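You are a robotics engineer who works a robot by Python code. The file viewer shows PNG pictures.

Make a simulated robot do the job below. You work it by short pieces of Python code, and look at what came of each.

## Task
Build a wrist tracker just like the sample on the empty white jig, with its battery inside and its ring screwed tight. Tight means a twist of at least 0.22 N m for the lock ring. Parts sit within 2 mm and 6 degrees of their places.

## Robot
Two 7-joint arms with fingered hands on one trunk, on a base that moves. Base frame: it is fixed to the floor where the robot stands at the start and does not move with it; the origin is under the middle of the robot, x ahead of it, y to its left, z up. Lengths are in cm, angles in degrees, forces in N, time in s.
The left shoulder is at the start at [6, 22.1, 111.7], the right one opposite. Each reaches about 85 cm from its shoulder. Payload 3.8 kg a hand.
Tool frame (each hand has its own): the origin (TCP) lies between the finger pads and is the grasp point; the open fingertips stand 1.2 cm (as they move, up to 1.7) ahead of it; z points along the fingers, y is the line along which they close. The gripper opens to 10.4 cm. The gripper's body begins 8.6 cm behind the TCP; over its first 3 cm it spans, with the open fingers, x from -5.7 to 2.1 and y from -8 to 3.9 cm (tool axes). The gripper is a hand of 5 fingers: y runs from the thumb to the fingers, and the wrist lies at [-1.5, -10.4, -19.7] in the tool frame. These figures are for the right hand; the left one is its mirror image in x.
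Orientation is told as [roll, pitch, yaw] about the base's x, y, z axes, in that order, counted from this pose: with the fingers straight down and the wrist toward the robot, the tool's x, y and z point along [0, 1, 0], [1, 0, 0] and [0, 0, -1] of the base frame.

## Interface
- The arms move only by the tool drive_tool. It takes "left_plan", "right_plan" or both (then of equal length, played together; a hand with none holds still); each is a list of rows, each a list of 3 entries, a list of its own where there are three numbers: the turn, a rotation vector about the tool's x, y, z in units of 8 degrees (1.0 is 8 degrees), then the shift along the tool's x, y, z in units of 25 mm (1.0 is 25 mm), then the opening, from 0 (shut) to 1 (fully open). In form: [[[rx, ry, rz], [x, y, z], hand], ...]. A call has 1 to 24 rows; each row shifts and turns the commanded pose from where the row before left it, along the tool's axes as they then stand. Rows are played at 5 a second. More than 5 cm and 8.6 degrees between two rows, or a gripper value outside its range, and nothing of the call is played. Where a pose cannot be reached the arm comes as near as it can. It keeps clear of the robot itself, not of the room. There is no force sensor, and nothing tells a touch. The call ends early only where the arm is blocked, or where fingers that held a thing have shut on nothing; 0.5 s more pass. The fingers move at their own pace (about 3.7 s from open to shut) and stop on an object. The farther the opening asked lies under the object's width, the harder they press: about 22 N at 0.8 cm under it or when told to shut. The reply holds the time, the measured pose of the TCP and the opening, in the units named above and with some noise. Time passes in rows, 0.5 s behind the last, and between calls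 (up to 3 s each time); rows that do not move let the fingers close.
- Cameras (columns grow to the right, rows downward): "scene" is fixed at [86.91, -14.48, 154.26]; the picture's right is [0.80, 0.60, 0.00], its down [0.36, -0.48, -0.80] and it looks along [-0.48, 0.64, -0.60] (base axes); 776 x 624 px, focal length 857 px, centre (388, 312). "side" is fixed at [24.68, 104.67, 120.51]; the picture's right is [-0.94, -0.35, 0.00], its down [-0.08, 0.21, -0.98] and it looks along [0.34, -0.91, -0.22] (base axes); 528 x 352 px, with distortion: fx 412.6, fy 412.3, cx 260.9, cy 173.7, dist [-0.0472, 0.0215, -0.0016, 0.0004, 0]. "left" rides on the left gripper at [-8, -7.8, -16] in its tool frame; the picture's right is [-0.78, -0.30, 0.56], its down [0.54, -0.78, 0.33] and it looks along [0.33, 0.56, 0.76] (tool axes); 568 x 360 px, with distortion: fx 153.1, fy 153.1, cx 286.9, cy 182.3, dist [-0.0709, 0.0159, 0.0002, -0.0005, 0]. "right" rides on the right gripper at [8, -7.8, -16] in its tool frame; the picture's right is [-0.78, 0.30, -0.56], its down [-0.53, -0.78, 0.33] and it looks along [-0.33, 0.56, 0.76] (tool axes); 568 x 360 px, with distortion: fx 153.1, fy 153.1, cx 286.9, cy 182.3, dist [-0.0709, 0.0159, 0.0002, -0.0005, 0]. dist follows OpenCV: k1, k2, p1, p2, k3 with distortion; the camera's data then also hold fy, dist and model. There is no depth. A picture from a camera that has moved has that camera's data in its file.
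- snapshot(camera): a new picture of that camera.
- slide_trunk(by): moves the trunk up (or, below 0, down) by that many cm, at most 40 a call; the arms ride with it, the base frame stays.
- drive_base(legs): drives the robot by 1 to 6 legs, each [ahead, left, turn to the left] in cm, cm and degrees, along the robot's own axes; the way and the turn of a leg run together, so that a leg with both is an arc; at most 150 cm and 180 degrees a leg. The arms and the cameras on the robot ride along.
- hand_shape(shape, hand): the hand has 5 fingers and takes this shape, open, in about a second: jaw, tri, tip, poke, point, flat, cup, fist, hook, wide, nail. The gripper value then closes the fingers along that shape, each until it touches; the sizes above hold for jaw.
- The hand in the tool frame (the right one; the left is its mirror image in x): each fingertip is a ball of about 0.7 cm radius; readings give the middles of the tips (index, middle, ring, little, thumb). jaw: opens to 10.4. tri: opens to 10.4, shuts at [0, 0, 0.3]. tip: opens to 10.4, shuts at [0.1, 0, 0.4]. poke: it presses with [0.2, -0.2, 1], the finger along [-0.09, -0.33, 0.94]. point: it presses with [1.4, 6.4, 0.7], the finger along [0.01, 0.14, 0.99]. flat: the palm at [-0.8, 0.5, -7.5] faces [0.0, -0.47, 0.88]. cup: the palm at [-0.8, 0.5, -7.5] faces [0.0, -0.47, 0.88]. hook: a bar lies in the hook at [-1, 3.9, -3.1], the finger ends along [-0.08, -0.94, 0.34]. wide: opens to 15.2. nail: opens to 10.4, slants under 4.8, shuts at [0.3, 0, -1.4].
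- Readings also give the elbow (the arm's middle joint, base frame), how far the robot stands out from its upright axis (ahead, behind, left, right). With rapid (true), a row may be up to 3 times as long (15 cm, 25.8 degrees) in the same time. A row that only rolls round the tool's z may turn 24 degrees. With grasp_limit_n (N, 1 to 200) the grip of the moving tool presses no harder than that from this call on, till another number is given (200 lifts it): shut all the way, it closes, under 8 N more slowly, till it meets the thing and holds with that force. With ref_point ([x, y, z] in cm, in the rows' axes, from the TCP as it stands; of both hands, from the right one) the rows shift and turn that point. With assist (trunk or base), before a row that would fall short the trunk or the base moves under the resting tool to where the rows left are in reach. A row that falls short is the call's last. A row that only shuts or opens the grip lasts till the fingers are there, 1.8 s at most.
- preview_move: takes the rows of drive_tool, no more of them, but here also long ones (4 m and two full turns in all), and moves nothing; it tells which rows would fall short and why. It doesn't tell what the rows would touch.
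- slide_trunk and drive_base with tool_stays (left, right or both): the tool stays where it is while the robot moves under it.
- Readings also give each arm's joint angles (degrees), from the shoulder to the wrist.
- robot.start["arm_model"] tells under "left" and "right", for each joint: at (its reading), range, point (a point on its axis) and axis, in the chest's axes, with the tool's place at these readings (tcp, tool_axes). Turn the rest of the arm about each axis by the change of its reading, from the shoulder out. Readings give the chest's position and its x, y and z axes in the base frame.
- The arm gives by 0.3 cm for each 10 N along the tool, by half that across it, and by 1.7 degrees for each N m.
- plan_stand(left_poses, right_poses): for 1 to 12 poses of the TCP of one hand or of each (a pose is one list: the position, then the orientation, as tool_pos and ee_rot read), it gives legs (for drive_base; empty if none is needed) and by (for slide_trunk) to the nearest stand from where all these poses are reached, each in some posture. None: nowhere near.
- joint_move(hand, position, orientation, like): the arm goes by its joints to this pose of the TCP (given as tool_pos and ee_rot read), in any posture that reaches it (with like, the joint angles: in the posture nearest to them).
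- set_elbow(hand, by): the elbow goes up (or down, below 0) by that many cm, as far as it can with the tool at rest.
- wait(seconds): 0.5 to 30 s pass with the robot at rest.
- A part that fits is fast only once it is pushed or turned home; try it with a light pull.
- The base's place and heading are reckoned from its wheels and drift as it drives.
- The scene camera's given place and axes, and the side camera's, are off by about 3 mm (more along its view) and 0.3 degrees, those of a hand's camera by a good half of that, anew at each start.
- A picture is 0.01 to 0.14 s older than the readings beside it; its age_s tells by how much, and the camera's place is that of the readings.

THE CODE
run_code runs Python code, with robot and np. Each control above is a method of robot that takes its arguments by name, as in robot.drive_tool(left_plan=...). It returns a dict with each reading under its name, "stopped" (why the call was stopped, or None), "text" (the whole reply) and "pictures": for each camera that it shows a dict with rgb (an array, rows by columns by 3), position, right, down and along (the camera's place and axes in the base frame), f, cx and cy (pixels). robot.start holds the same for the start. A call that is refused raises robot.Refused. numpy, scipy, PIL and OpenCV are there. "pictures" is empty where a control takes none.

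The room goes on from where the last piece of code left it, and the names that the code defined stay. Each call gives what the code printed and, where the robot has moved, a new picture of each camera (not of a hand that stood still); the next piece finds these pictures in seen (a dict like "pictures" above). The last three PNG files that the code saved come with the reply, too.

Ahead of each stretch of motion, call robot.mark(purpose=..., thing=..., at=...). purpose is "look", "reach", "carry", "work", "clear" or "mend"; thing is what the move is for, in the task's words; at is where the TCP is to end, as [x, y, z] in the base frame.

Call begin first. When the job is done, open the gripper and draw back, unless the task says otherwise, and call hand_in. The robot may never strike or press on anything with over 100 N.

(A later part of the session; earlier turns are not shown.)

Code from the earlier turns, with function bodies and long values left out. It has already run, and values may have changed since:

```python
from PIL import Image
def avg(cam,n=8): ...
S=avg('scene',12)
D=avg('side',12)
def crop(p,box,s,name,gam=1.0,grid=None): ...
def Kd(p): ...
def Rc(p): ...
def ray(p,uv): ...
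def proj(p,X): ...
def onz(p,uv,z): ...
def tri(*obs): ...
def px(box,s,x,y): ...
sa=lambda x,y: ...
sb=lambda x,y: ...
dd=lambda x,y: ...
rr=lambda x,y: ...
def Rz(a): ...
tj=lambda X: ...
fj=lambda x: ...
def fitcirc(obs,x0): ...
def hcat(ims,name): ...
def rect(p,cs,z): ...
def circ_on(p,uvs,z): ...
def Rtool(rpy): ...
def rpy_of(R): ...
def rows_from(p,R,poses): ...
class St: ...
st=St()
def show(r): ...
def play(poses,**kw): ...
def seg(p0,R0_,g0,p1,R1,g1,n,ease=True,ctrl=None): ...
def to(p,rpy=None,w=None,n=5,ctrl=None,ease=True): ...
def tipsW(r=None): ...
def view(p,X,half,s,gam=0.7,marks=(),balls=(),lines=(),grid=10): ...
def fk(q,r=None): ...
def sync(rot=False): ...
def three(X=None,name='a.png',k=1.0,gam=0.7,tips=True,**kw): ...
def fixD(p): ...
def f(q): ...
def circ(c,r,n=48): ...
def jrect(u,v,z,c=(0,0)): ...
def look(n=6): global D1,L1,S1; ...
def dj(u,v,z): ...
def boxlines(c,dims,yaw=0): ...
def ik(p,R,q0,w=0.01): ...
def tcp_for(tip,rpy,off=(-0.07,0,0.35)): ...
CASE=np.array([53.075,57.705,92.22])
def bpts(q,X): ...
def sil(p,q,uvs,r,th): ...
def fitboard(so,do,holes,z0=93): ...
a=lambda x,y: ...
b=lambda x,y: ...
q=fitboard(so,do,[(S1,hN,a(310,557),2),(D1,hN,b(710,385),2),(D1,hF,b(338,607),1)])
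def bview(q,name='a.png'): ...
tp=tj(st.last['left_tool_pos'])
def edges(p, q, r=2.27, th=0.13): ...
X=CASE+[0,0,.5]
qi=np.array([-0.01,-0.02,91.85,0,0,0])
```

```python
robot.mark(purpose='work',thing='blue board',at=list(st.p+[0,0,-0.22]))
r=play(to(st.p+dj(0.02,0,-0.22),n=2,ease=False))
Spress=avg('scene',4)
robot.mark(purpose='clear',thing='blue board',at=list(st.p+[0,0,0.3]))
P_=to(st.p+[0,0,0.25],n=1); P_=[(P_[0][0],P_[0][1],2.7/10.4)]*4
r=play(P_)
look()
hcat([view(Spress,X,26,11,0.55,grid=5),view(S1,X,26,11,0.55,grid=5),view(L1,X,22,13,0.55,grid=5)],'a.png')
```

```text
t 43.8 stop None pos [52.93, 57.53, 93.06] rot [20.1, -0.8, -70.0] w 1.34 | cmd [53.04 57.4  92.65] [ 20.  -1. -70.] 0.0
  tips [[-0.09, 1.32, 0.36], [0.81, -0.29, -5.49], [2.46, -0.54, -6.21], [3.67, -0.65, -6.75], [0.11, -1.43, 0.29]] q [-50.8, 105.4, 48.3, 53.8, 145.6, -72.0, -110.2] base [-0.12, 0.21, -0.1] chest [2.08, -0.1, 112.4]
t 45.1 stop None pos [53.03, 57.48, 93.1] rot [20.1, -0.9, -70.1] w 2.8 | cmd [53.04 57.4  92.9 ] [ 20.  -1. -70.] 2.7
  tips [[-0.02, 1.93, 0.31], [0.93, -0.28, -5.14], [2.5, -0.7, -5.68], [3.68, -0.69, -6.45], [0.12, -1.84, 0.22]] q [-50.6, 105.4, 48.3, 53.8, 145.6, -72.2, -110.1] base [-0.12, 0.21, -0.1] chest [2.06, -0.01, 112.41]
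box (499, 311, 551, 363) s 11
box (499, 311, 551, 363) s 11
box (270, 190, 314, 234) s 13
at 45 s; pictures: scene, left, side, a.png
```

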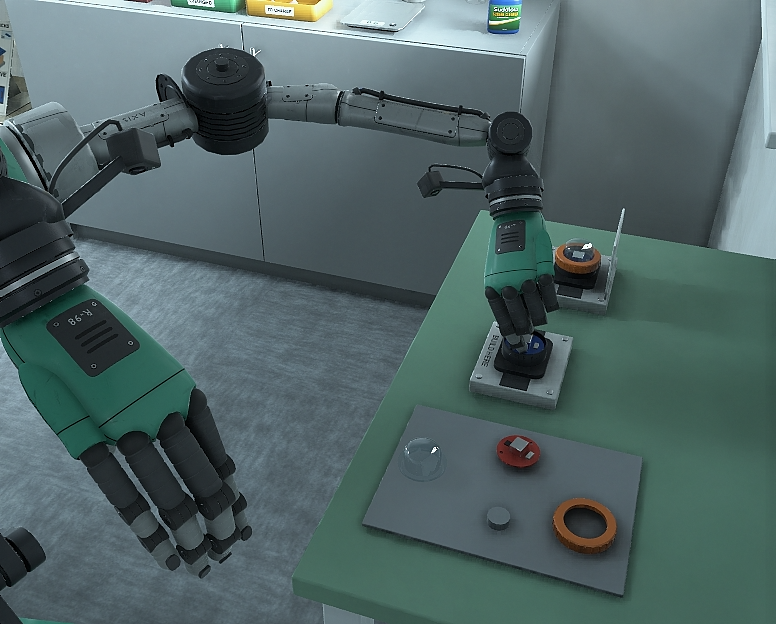

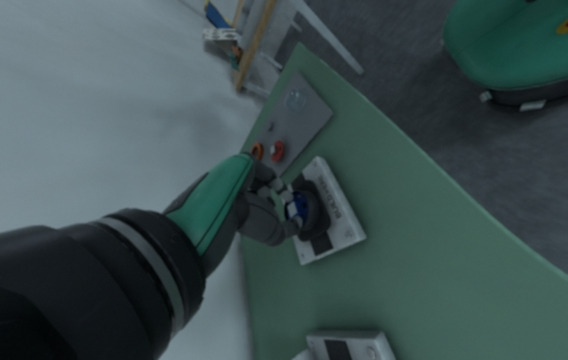

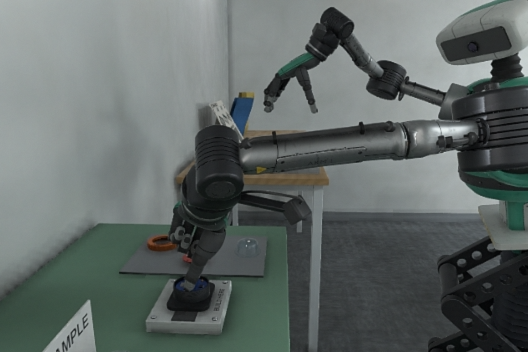

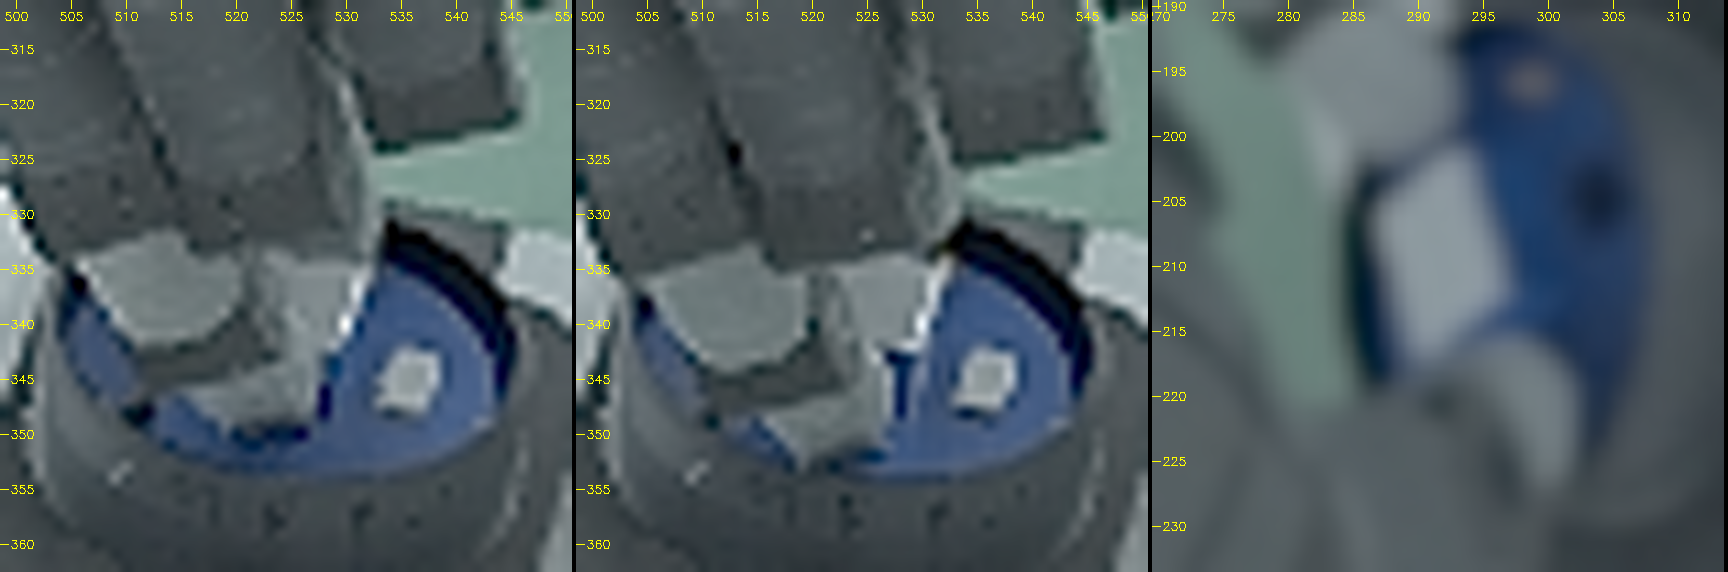

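```python
DOME=np.array([52.52,37.68,88.45])
robot.mark(purpose='reach',thing='clear dome',at=[52.58,37.55,90.0])
tg=np.array([52.62,37.5,91.6])
P_=to(tg,[0,-1,20],5.6,n=17,ctrl=[st.p+[0,0,6],tg+[0,2,6]])
r=play(P_)
look()
dl=[circ(DOME+[0,0,.1],2.55),circ(DOME+[0,0,1.3],1.87)]
three(DOME+[0,0,1.8],k=1.3,lines=dl)
print([ (Rz(20).T@(t-DOME)).round(2) for t in tipsW()[[0,4]]])
can=jrect(.7,.83,92.68,(-.01,-.02))
SAM=np.array([49.85,77.66,0]); cs=[SAM+Rz(18.4)@[a_*.7,b_*.83,92.68] for a_,b_ in [(1,1),(1,-1),(-1,-1),(-1,1),(1,1)]]
hcat([view(S1,X,26,11,0.55,grid=5,lines=[can]),view(D1,X,20,14,0.55,grid=5,lines=[can]),view(S1,SAM+[0,0,92.5],26,11,0.55,grid=5,lines=[cs])],'b.png')
hcat([view(S1,X,26,15,0.55,grid=5),view(D1,X,20,19,0.55,grid=5)],'c.png')
```

```text
t 49.0 stop None pos [52.53, 37.42, 91.77] rot [0.0, -1.1, 19.9] w 5.63 | cmd [52.62 37.5  91.6 ] [ 0. -1. 20.] 5.6
  tips [[-0.03, 3.47, 0.48], [0.87, -0.38, -4.72], [2.52, -0.73, -5.55], [3.62, -0.83, -6.3], [0.0, -3.62, 0.32]] q [-36.5, 100.5, 43.1, 115.8, 61.1, -62.4, 63.1] base [-0.12, 0.21, -0.1] chest [2.22, -0.03, 112.32]
box (376, 405, 467, 496) s 6.153846153846153
box (218, 215, 277, 274) s 9.23076923076923
box (258, 176, 331, 248) s 7.692307692307692
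[array([ 3.4 , -0.28,  2.91]), array([-3.69, -0.24,  2.93])]
box (499, 311, 551, 363) s 11
box (171, 259, 211, 299) s 14
box (551, 229, 603, 281) s 11
box (499, 311, 551, 363) s 15
box (171, 259, 211, 299) s 19
at 49 s; pictures: scene, left, side, a.png, b.png, c.png
```

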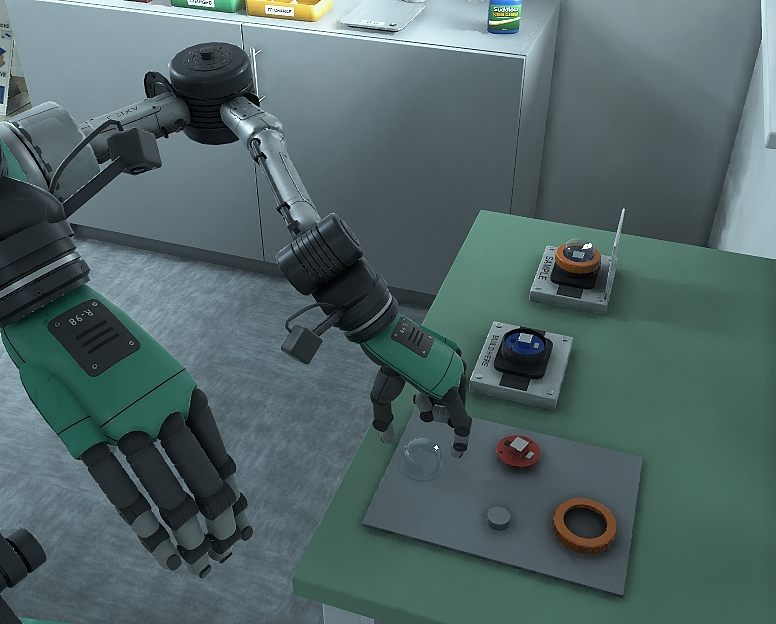

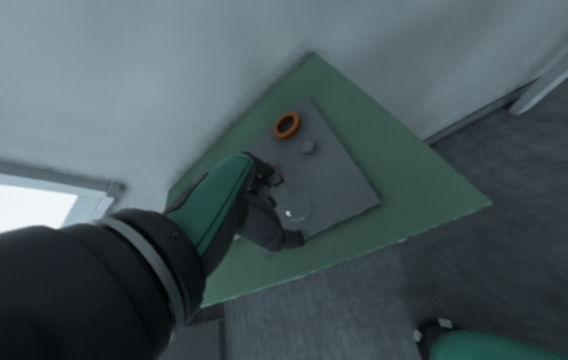

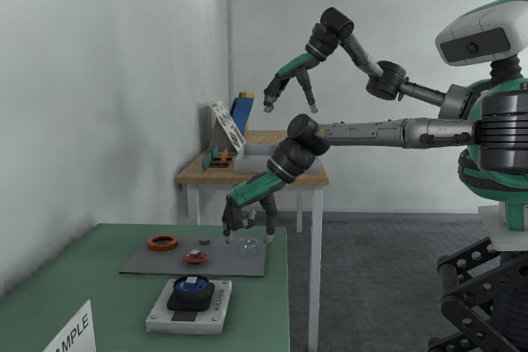

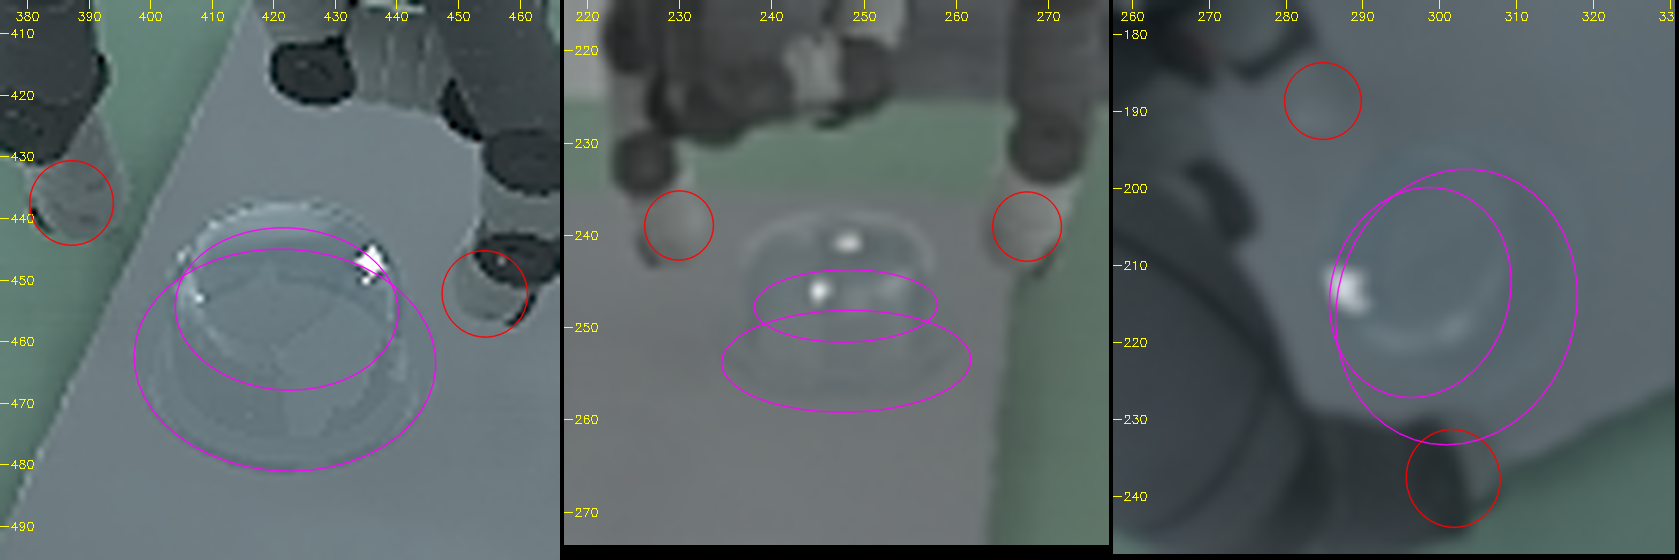

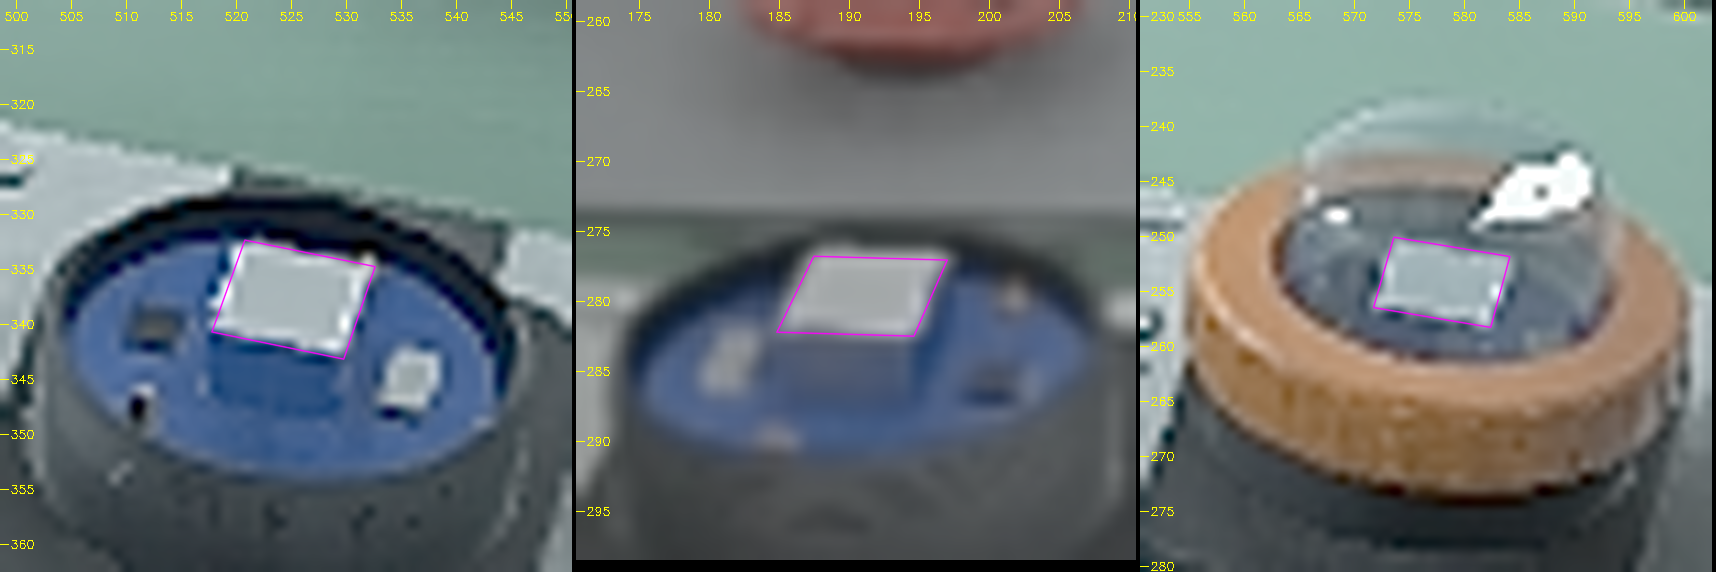

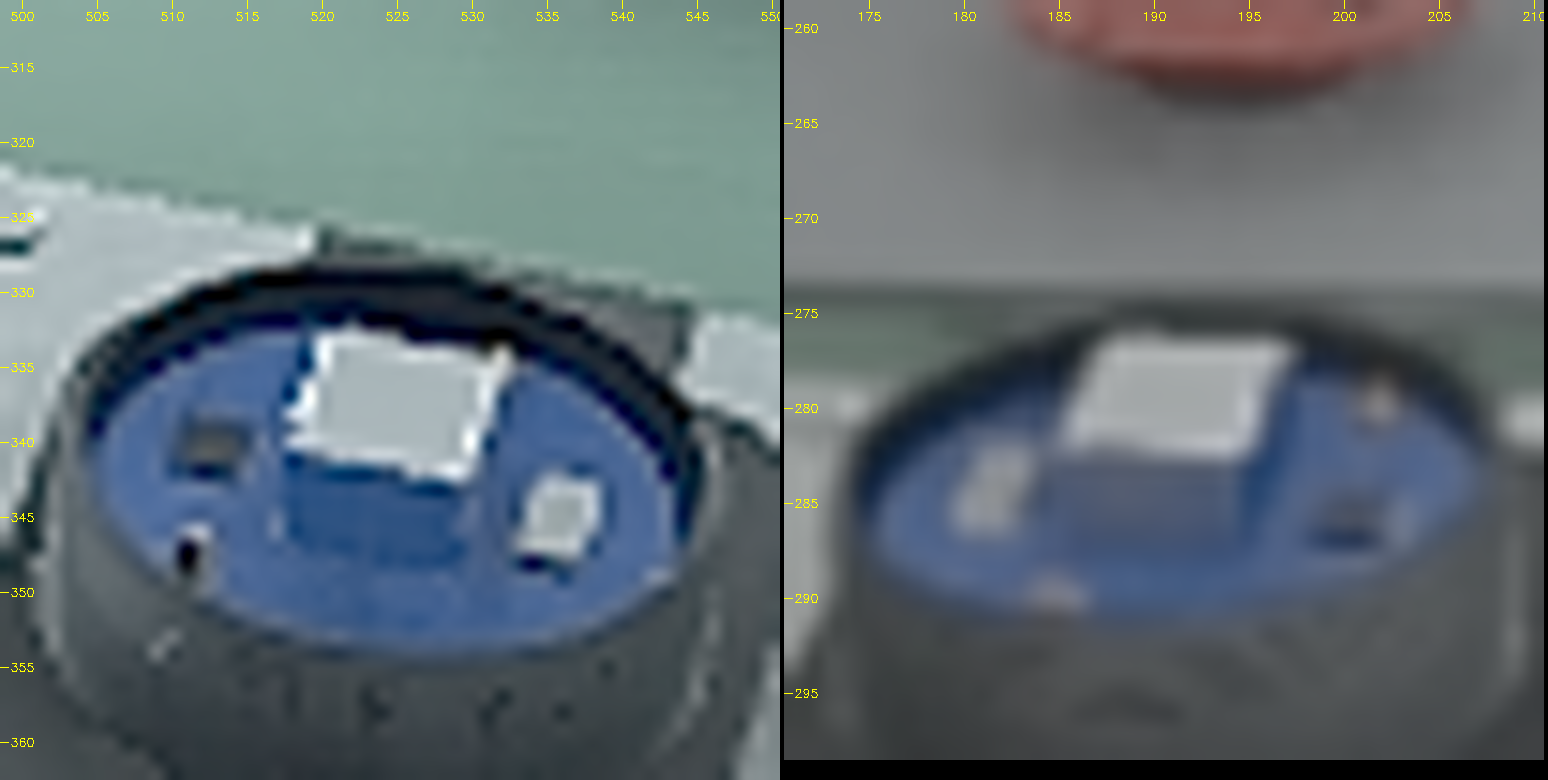

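```python
b=lambda x,y:px((392,430),16,x,y); d=lambda x,y:px((228,232),15,x-604,y)
obs=[(S,b(*c)) for c in [(95,520),(125,400),(170,345),(830,400),(878,530),(835,670),(700,785),(500,822),(300,780),(150,665)]]+[(D,d(*c)) for c in [(692,295),(730,355),(860,383),(1000,370),(1075,330),(1100,280),(1065,235),(725,240)]]
q,e=fitcirc(obs,[52.5,37.7,88.7,2.55]); print(q,e)
DOME=np.array([q[0],q[1],q[2]])
r=play(to([DOME[0]+0.05,DOME[1]-0.15,90.05],n=4))
look()
dl=[circ(DOME,2.55),circ(DOME+[0,0,1.1],1.87)]
three(DOME+[0,0,1.2],k=1.3,lines=dl)
print([ (Rz(20).T@(t-DOME)).round(2) for t in tipsW()[[0,4]]])
```

```text
[52.747 37.497 88.944  2.622] 0.2445782996167054
t 50.1 stop None pos [52.82, 37.35, 89.98] rot [0.0, -1.1, 19.8] w 5.63 | cmd [52.8  37.35 90.05] [ 0. -1. 20.] 5.6
  tips [[-0.03, 3.47, 0.48], [0.87, -0.38, -4.72], [2.52, -0.73, -5.55], [3.62, -0.83, -6.3], [0.0, -3.62, 0.32]] q [-38.3, 101.6, 41.8, 115.2, 59.3, -60.0, 65.3] base [-0.12, 0.21, -0.1] chest [2.22, -0.03, 112.32]
box (377, 408, 468, 499) s 6.153846153846153
box (217, 215, 277, 274) s 9.23076923076923
box (252, 174, 325, 247) s 7.692307692307692
[array([ 3.5 , -0.21,  0.62]), array([-3.59, -0.15,  0.65])]
at 50 s; pictures: scene, left, side, a.png
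```

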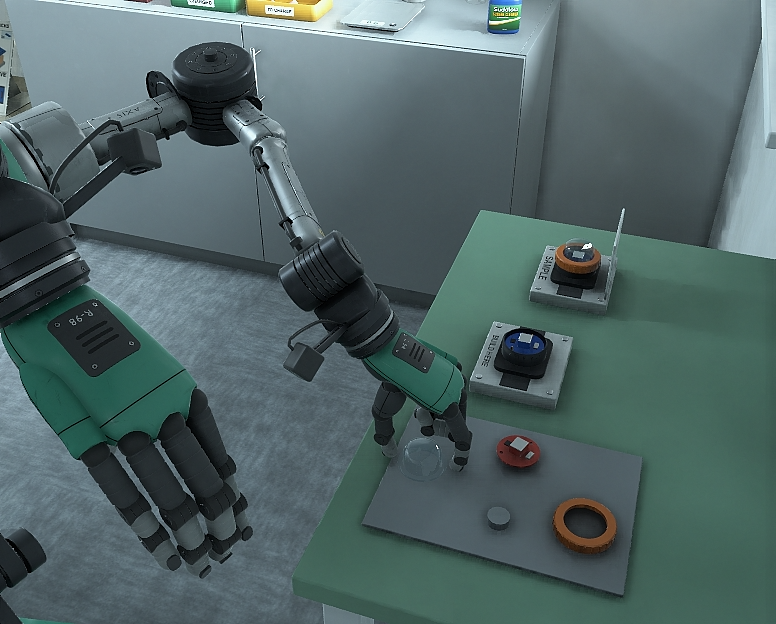

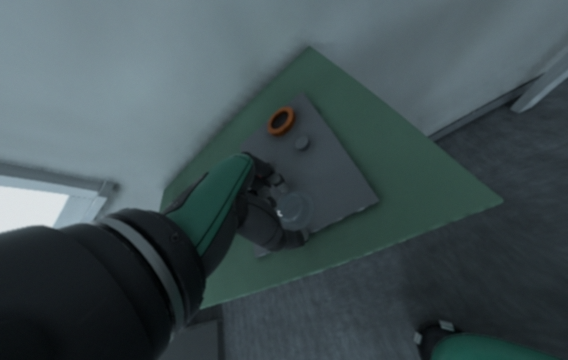

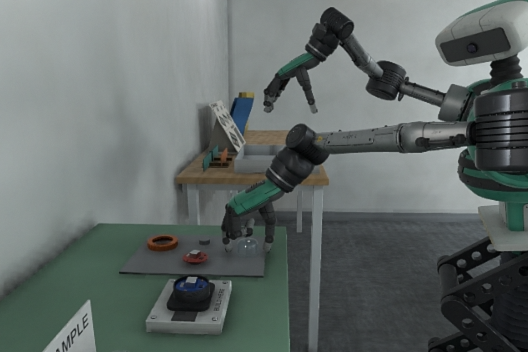

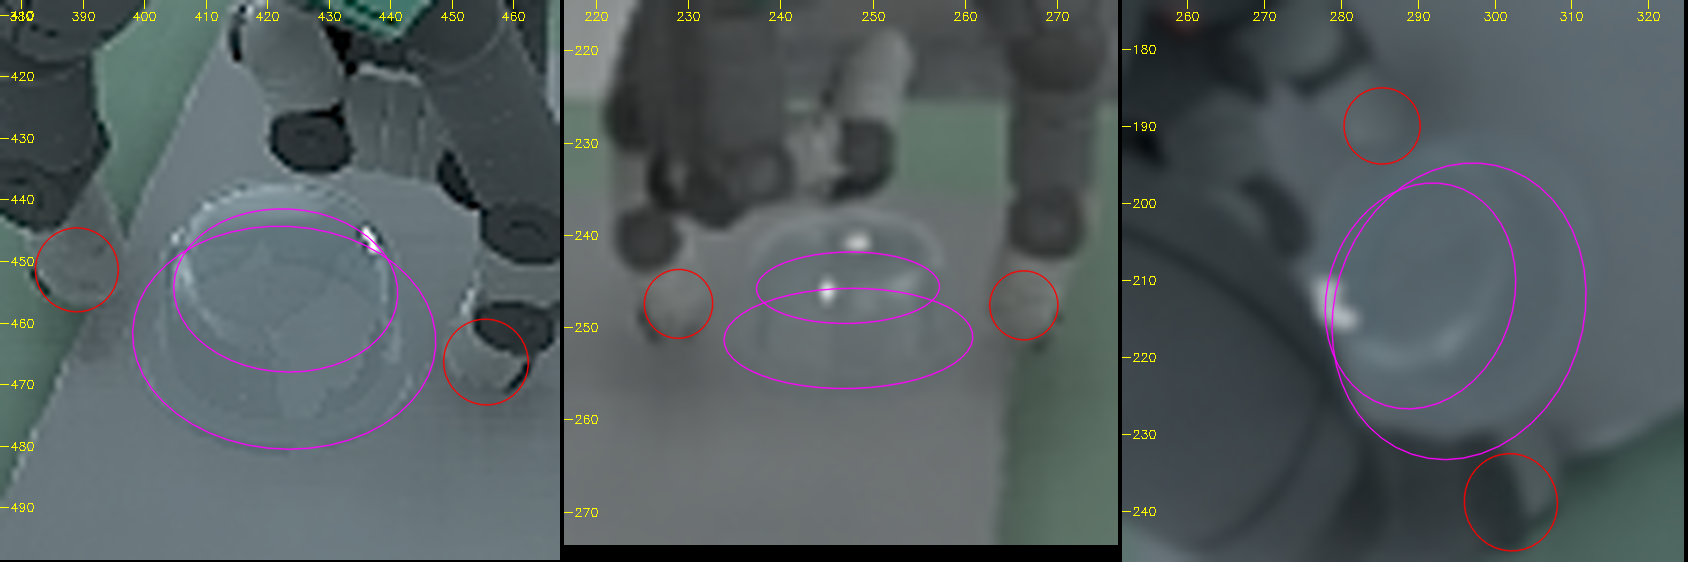

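```python
DOME=np.array([52.66,37.5,88.85])
P_=to(st.p+Rz(20)@[-0.04,0.15,0.25],n=1); P_=[(P_[0][0],P_[0][1],4.8/10.4)]
P_+= [(P_[-1][0],P_[-1][1],0.0)]*9
r=play(P_,grasp_limit_n=6)
look()
dl=[circ(DOME,2.55)]
three(DOME+[0,0,1.2],k=1.1,lines=dl)
print([ (Rz(20).T@(t-DOME)).round(2) for t in tipsW()[[0,4]]])
```

```text
t 53.0 stop None pos [52.79, 37.51, 90.29] rot [0.0, -1.1, 19.8] w 3.49 | cmd [52.71 37.47 90.3 ] [ 0. -1. 20.] 0.0
  tips [[-0.01, 2.33, 0.45], [0.89, -0.28, -5.83], [2.49, -0.57, -6.47], [3.68, -0.61, -6.99], [0.02, -2.57, 0.23]] q [-37.9, 101.3, 41.9, 115.3, 59.6, -60.3, 64.7] base [-0.12, 0.21, -0.1] chest [2.21, -0.03, 112.32]
box (383, 415, 460, 492) s 7.2727272727272725
box (222, 220, 272, 270) s 10.909090909090908
box (260, 180, 321, 242) s 9.09090909090909
[array([ 2.46, -0.05,  1.03]), array([-2.44, -0.01,  1.16])]
at 53 s; pictures: scene, left, side, a.png
```

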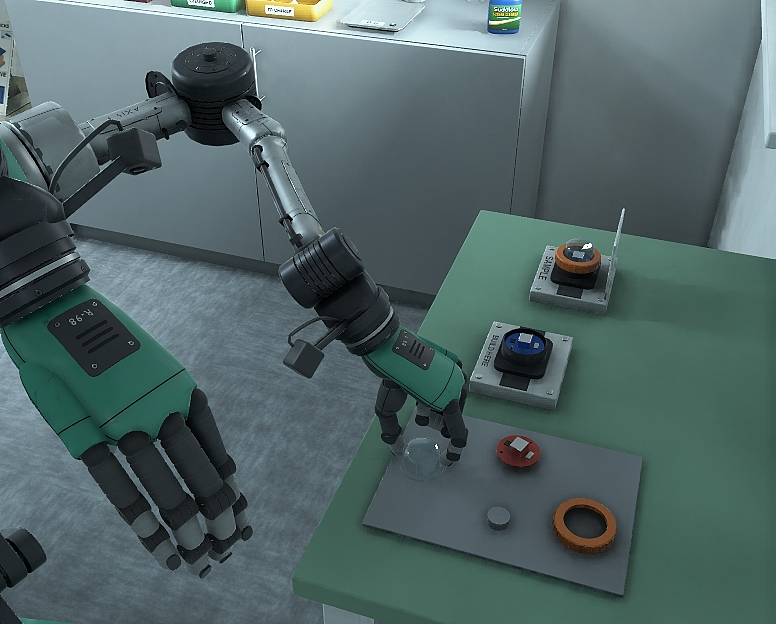

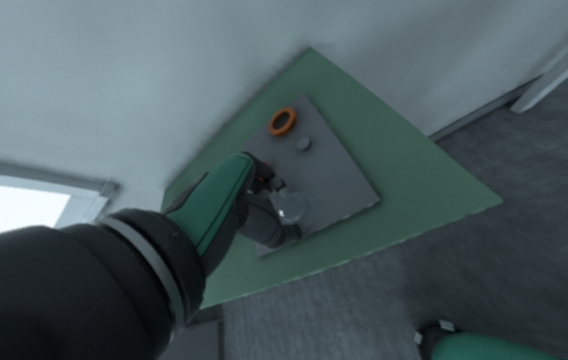

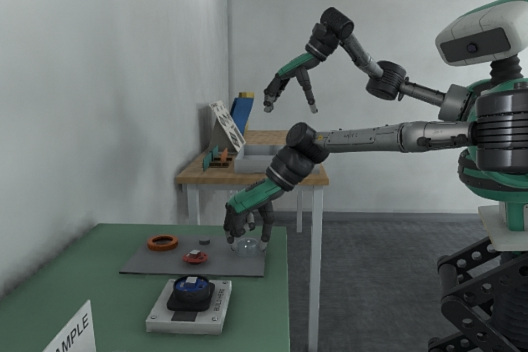

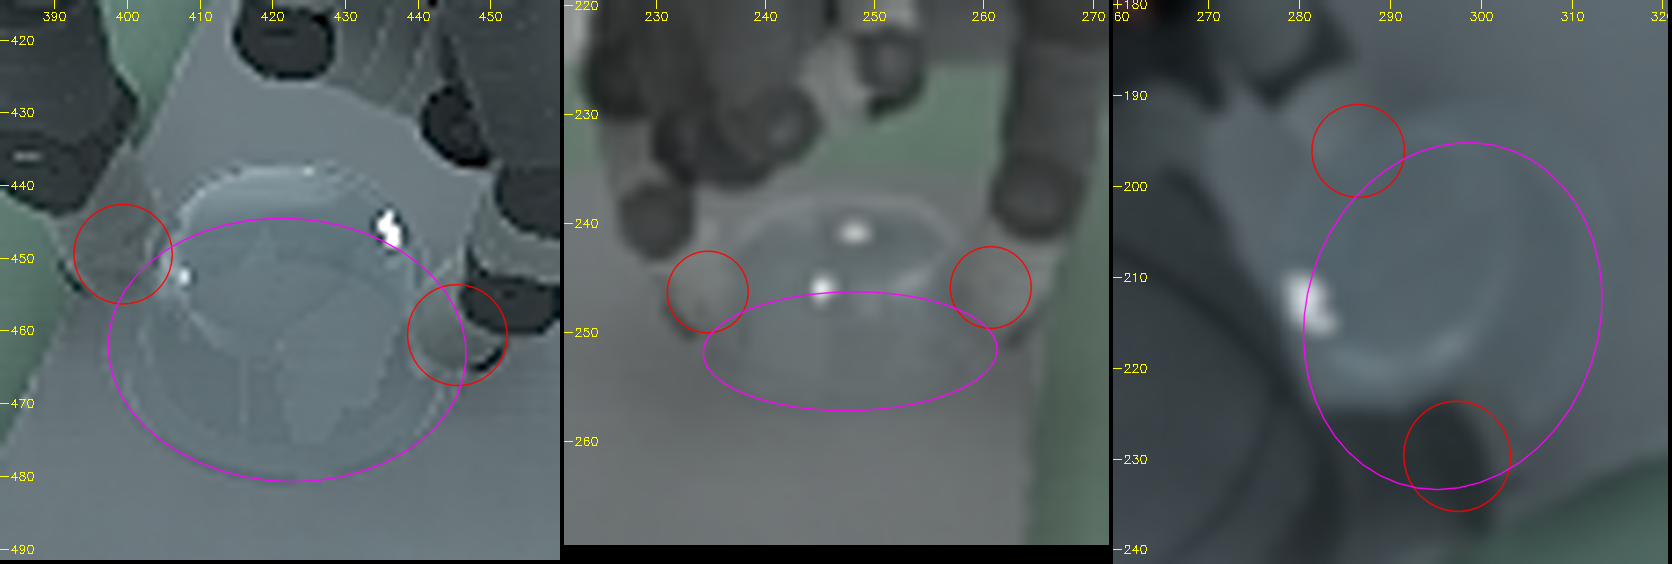

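```python
robot.mark(purpose='carry',thing='clear dome',at=[53.18,57.7,93.7])
Sb,Db=S1,D1
tg=CASE+dj(0.1,-0.08,2.3)
P_=to(tg,[0,-1,18],None,n=17,ctrl=[st.p+[0,0,8],tg+[0,-1,4.5]])
r=play(P_)
look(); X=CASE+[0,0,1.3]
c=np.array(st.last['left_tool_pos'])+dj(-.12,0,-1.44); print(tj(c))
Image.fromarray(view(S1,X,32,16,0.55,grid=5)).save('a.png')
Image.fromarray(view(D1,X,24,20,0.55,grid=5)).save('b.png')
three(X,'c.png',tips=False,lines=[circ([CASE[0],CASE[1],c[2]],2.55)],gam=0.55)
```

```text
t 56.8 stop None pos [53.12, 57.89, 94.42] rot [-0.1, -1.2, 18.2] w 3.48 | cmd [53.19 57.66 94.52] [ 0. -1. 18.] 0.0
  tips [[-0.01, 2.33, 0.45], [0.89, -0.28, -5.83], [2.49, -0.57, -6.47], [3.68, -0.61, -6.99], [0.02, -2.57, 0.23]] q [-28.4, 92.0, 41.2, 85.7, 80.1, -55.8, 18.4] base [-0.12, 0.21, -0.1] chest [2.21, -0.02, 112.32]
[-0.03  0.12 92.98]
box (493, 300, 557, 364) s 16
box (166, 250, 214, 298) s 20
box (490, 297, 560, 367) s 8.0
box (167, 251, 213, 297) s 12.0
box (267, 183, 323, 239) s 10.0
at 57 s; pictures: scene, left, side, a.png, b.png, c.png
```

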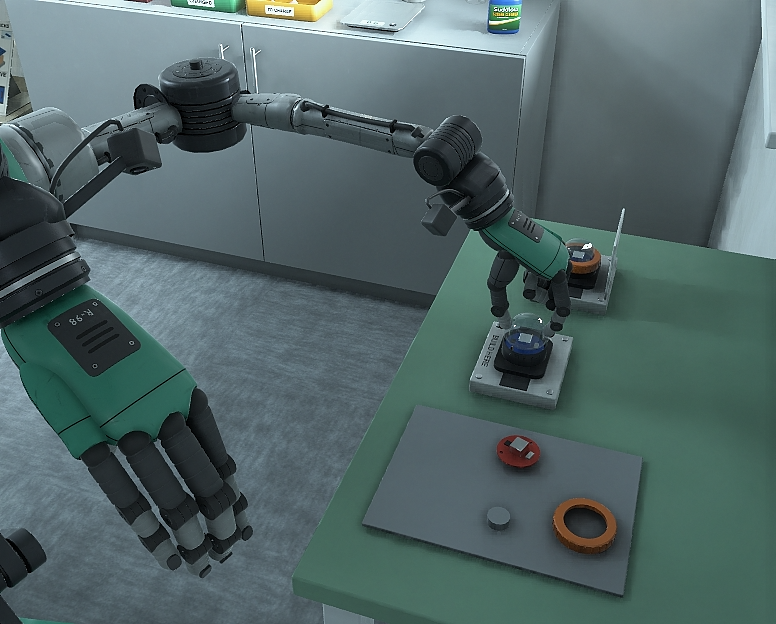

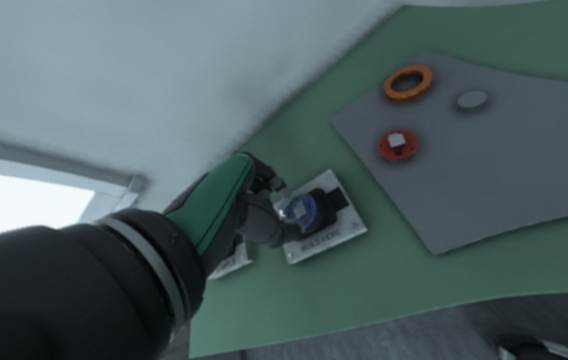

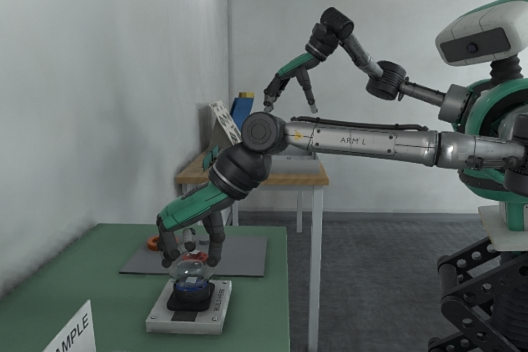

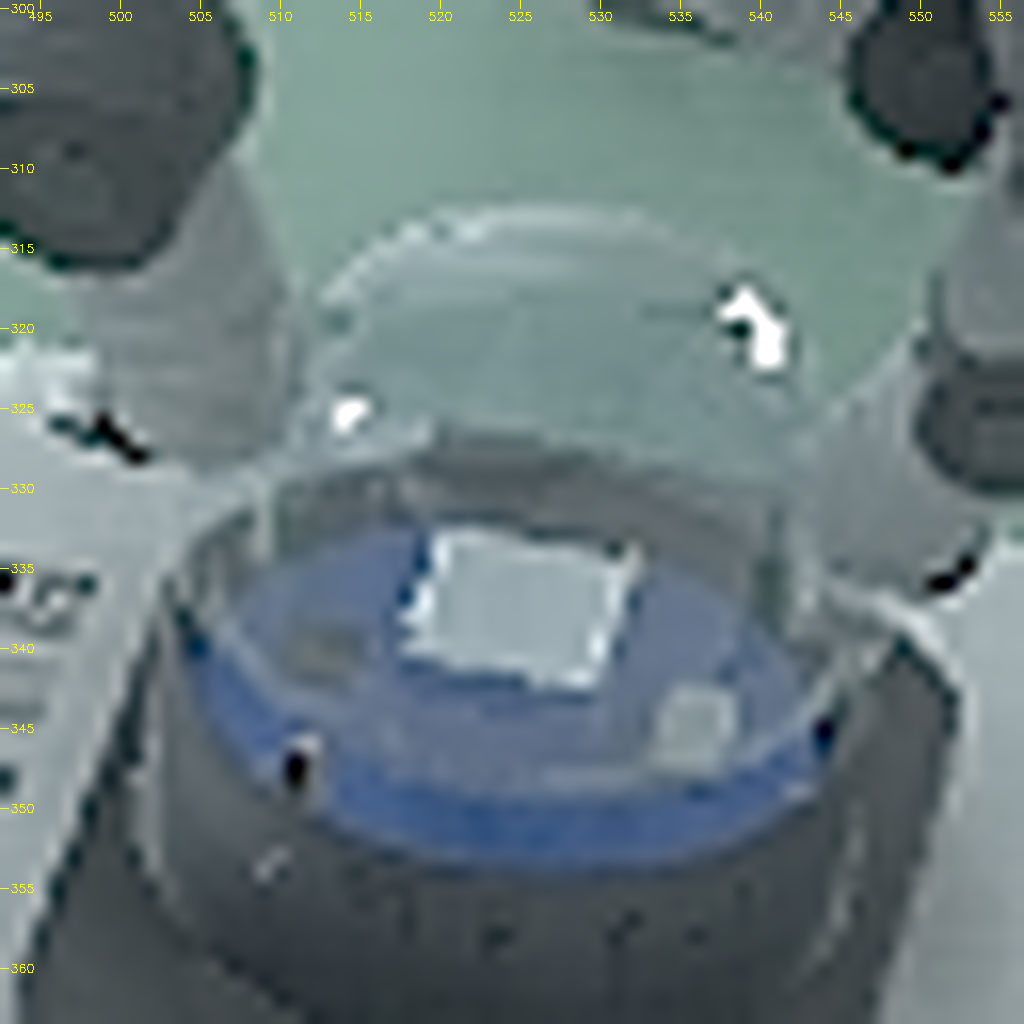

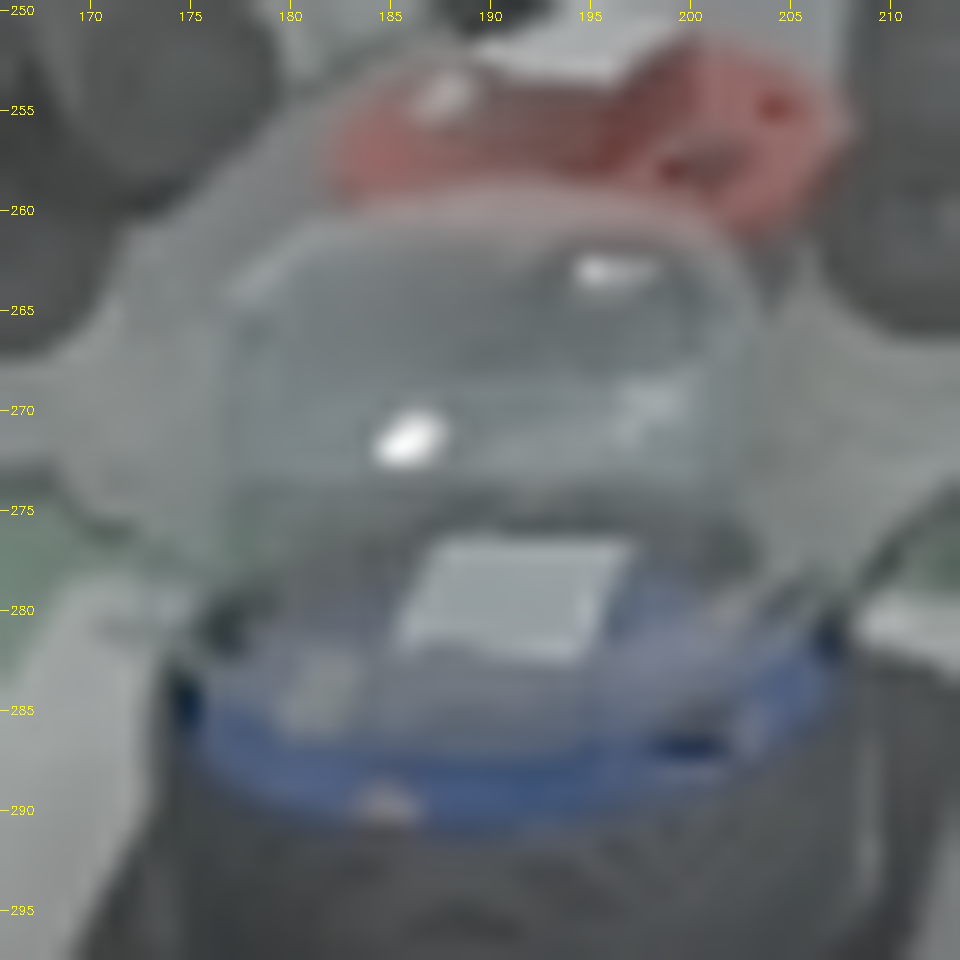

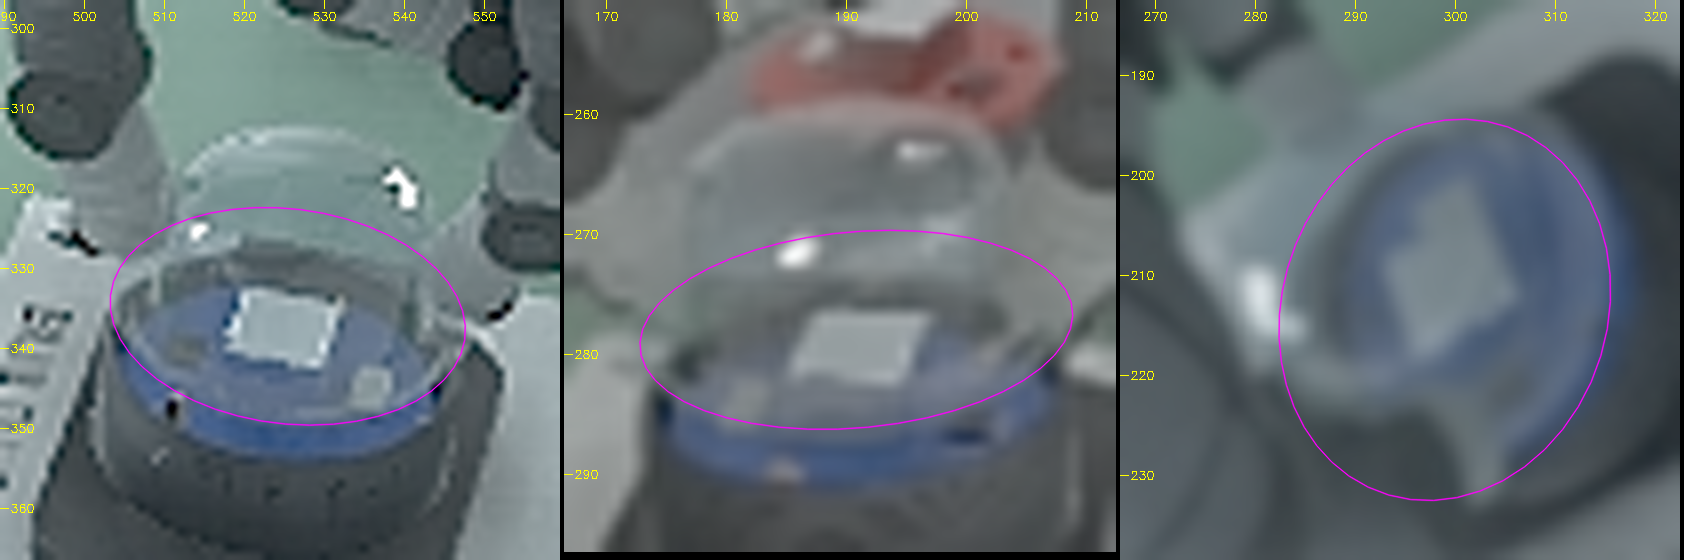

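```python
def diffp(p,b,g=4):
    A=p['f32'];B=b['f32']; c=proj(p,CASE)[0].astype(int); sl=(slice(c[1]+25,c[1]+45),slice(c[0]-30,c[0]+30))
    k=np.median(A[sl].reshape(-1,3)/np.maximum(B[sl].reshape(-1,3),1),0)
    q=dict(p); q['f32']=np.clip(110+g*(A-B*k),0,255); return q
Image.fromarray(view(diffp(S1,Sb),X,32,16,1,grid=5)).save('a.png')
Image.fromarray(view(diffp(D1,Db,5),X,24,20,1,grid=5)).save('b.png')
# dome on the mat, against the now empty mat
def diff2(A,B,g): q=dict(A); q['f32']=np.clip(128+g*(A['f32']-B['f32']*np.median(A['f32'].reshape(-1,3)/np.maximum(1,B['f32'].reshape(-1,3)),0)),0,255); return q
hcat([view(diff2(S,S1,8),DOME+[0,0,.6],30,12,1,grid=5),view(diff2(D,D1,10),DOME+[0,0,.6],18,20,1,grid=5)],'c.png')
```

```text
box (493, 300, 557, 364) s 16
box (166, 250, 214, 298) s 20
box (392, 428, 452, 488) s 12
box (229, 230, 265, 266) s 20
at 57 s; pictures: a.png, b.png, c.png
```

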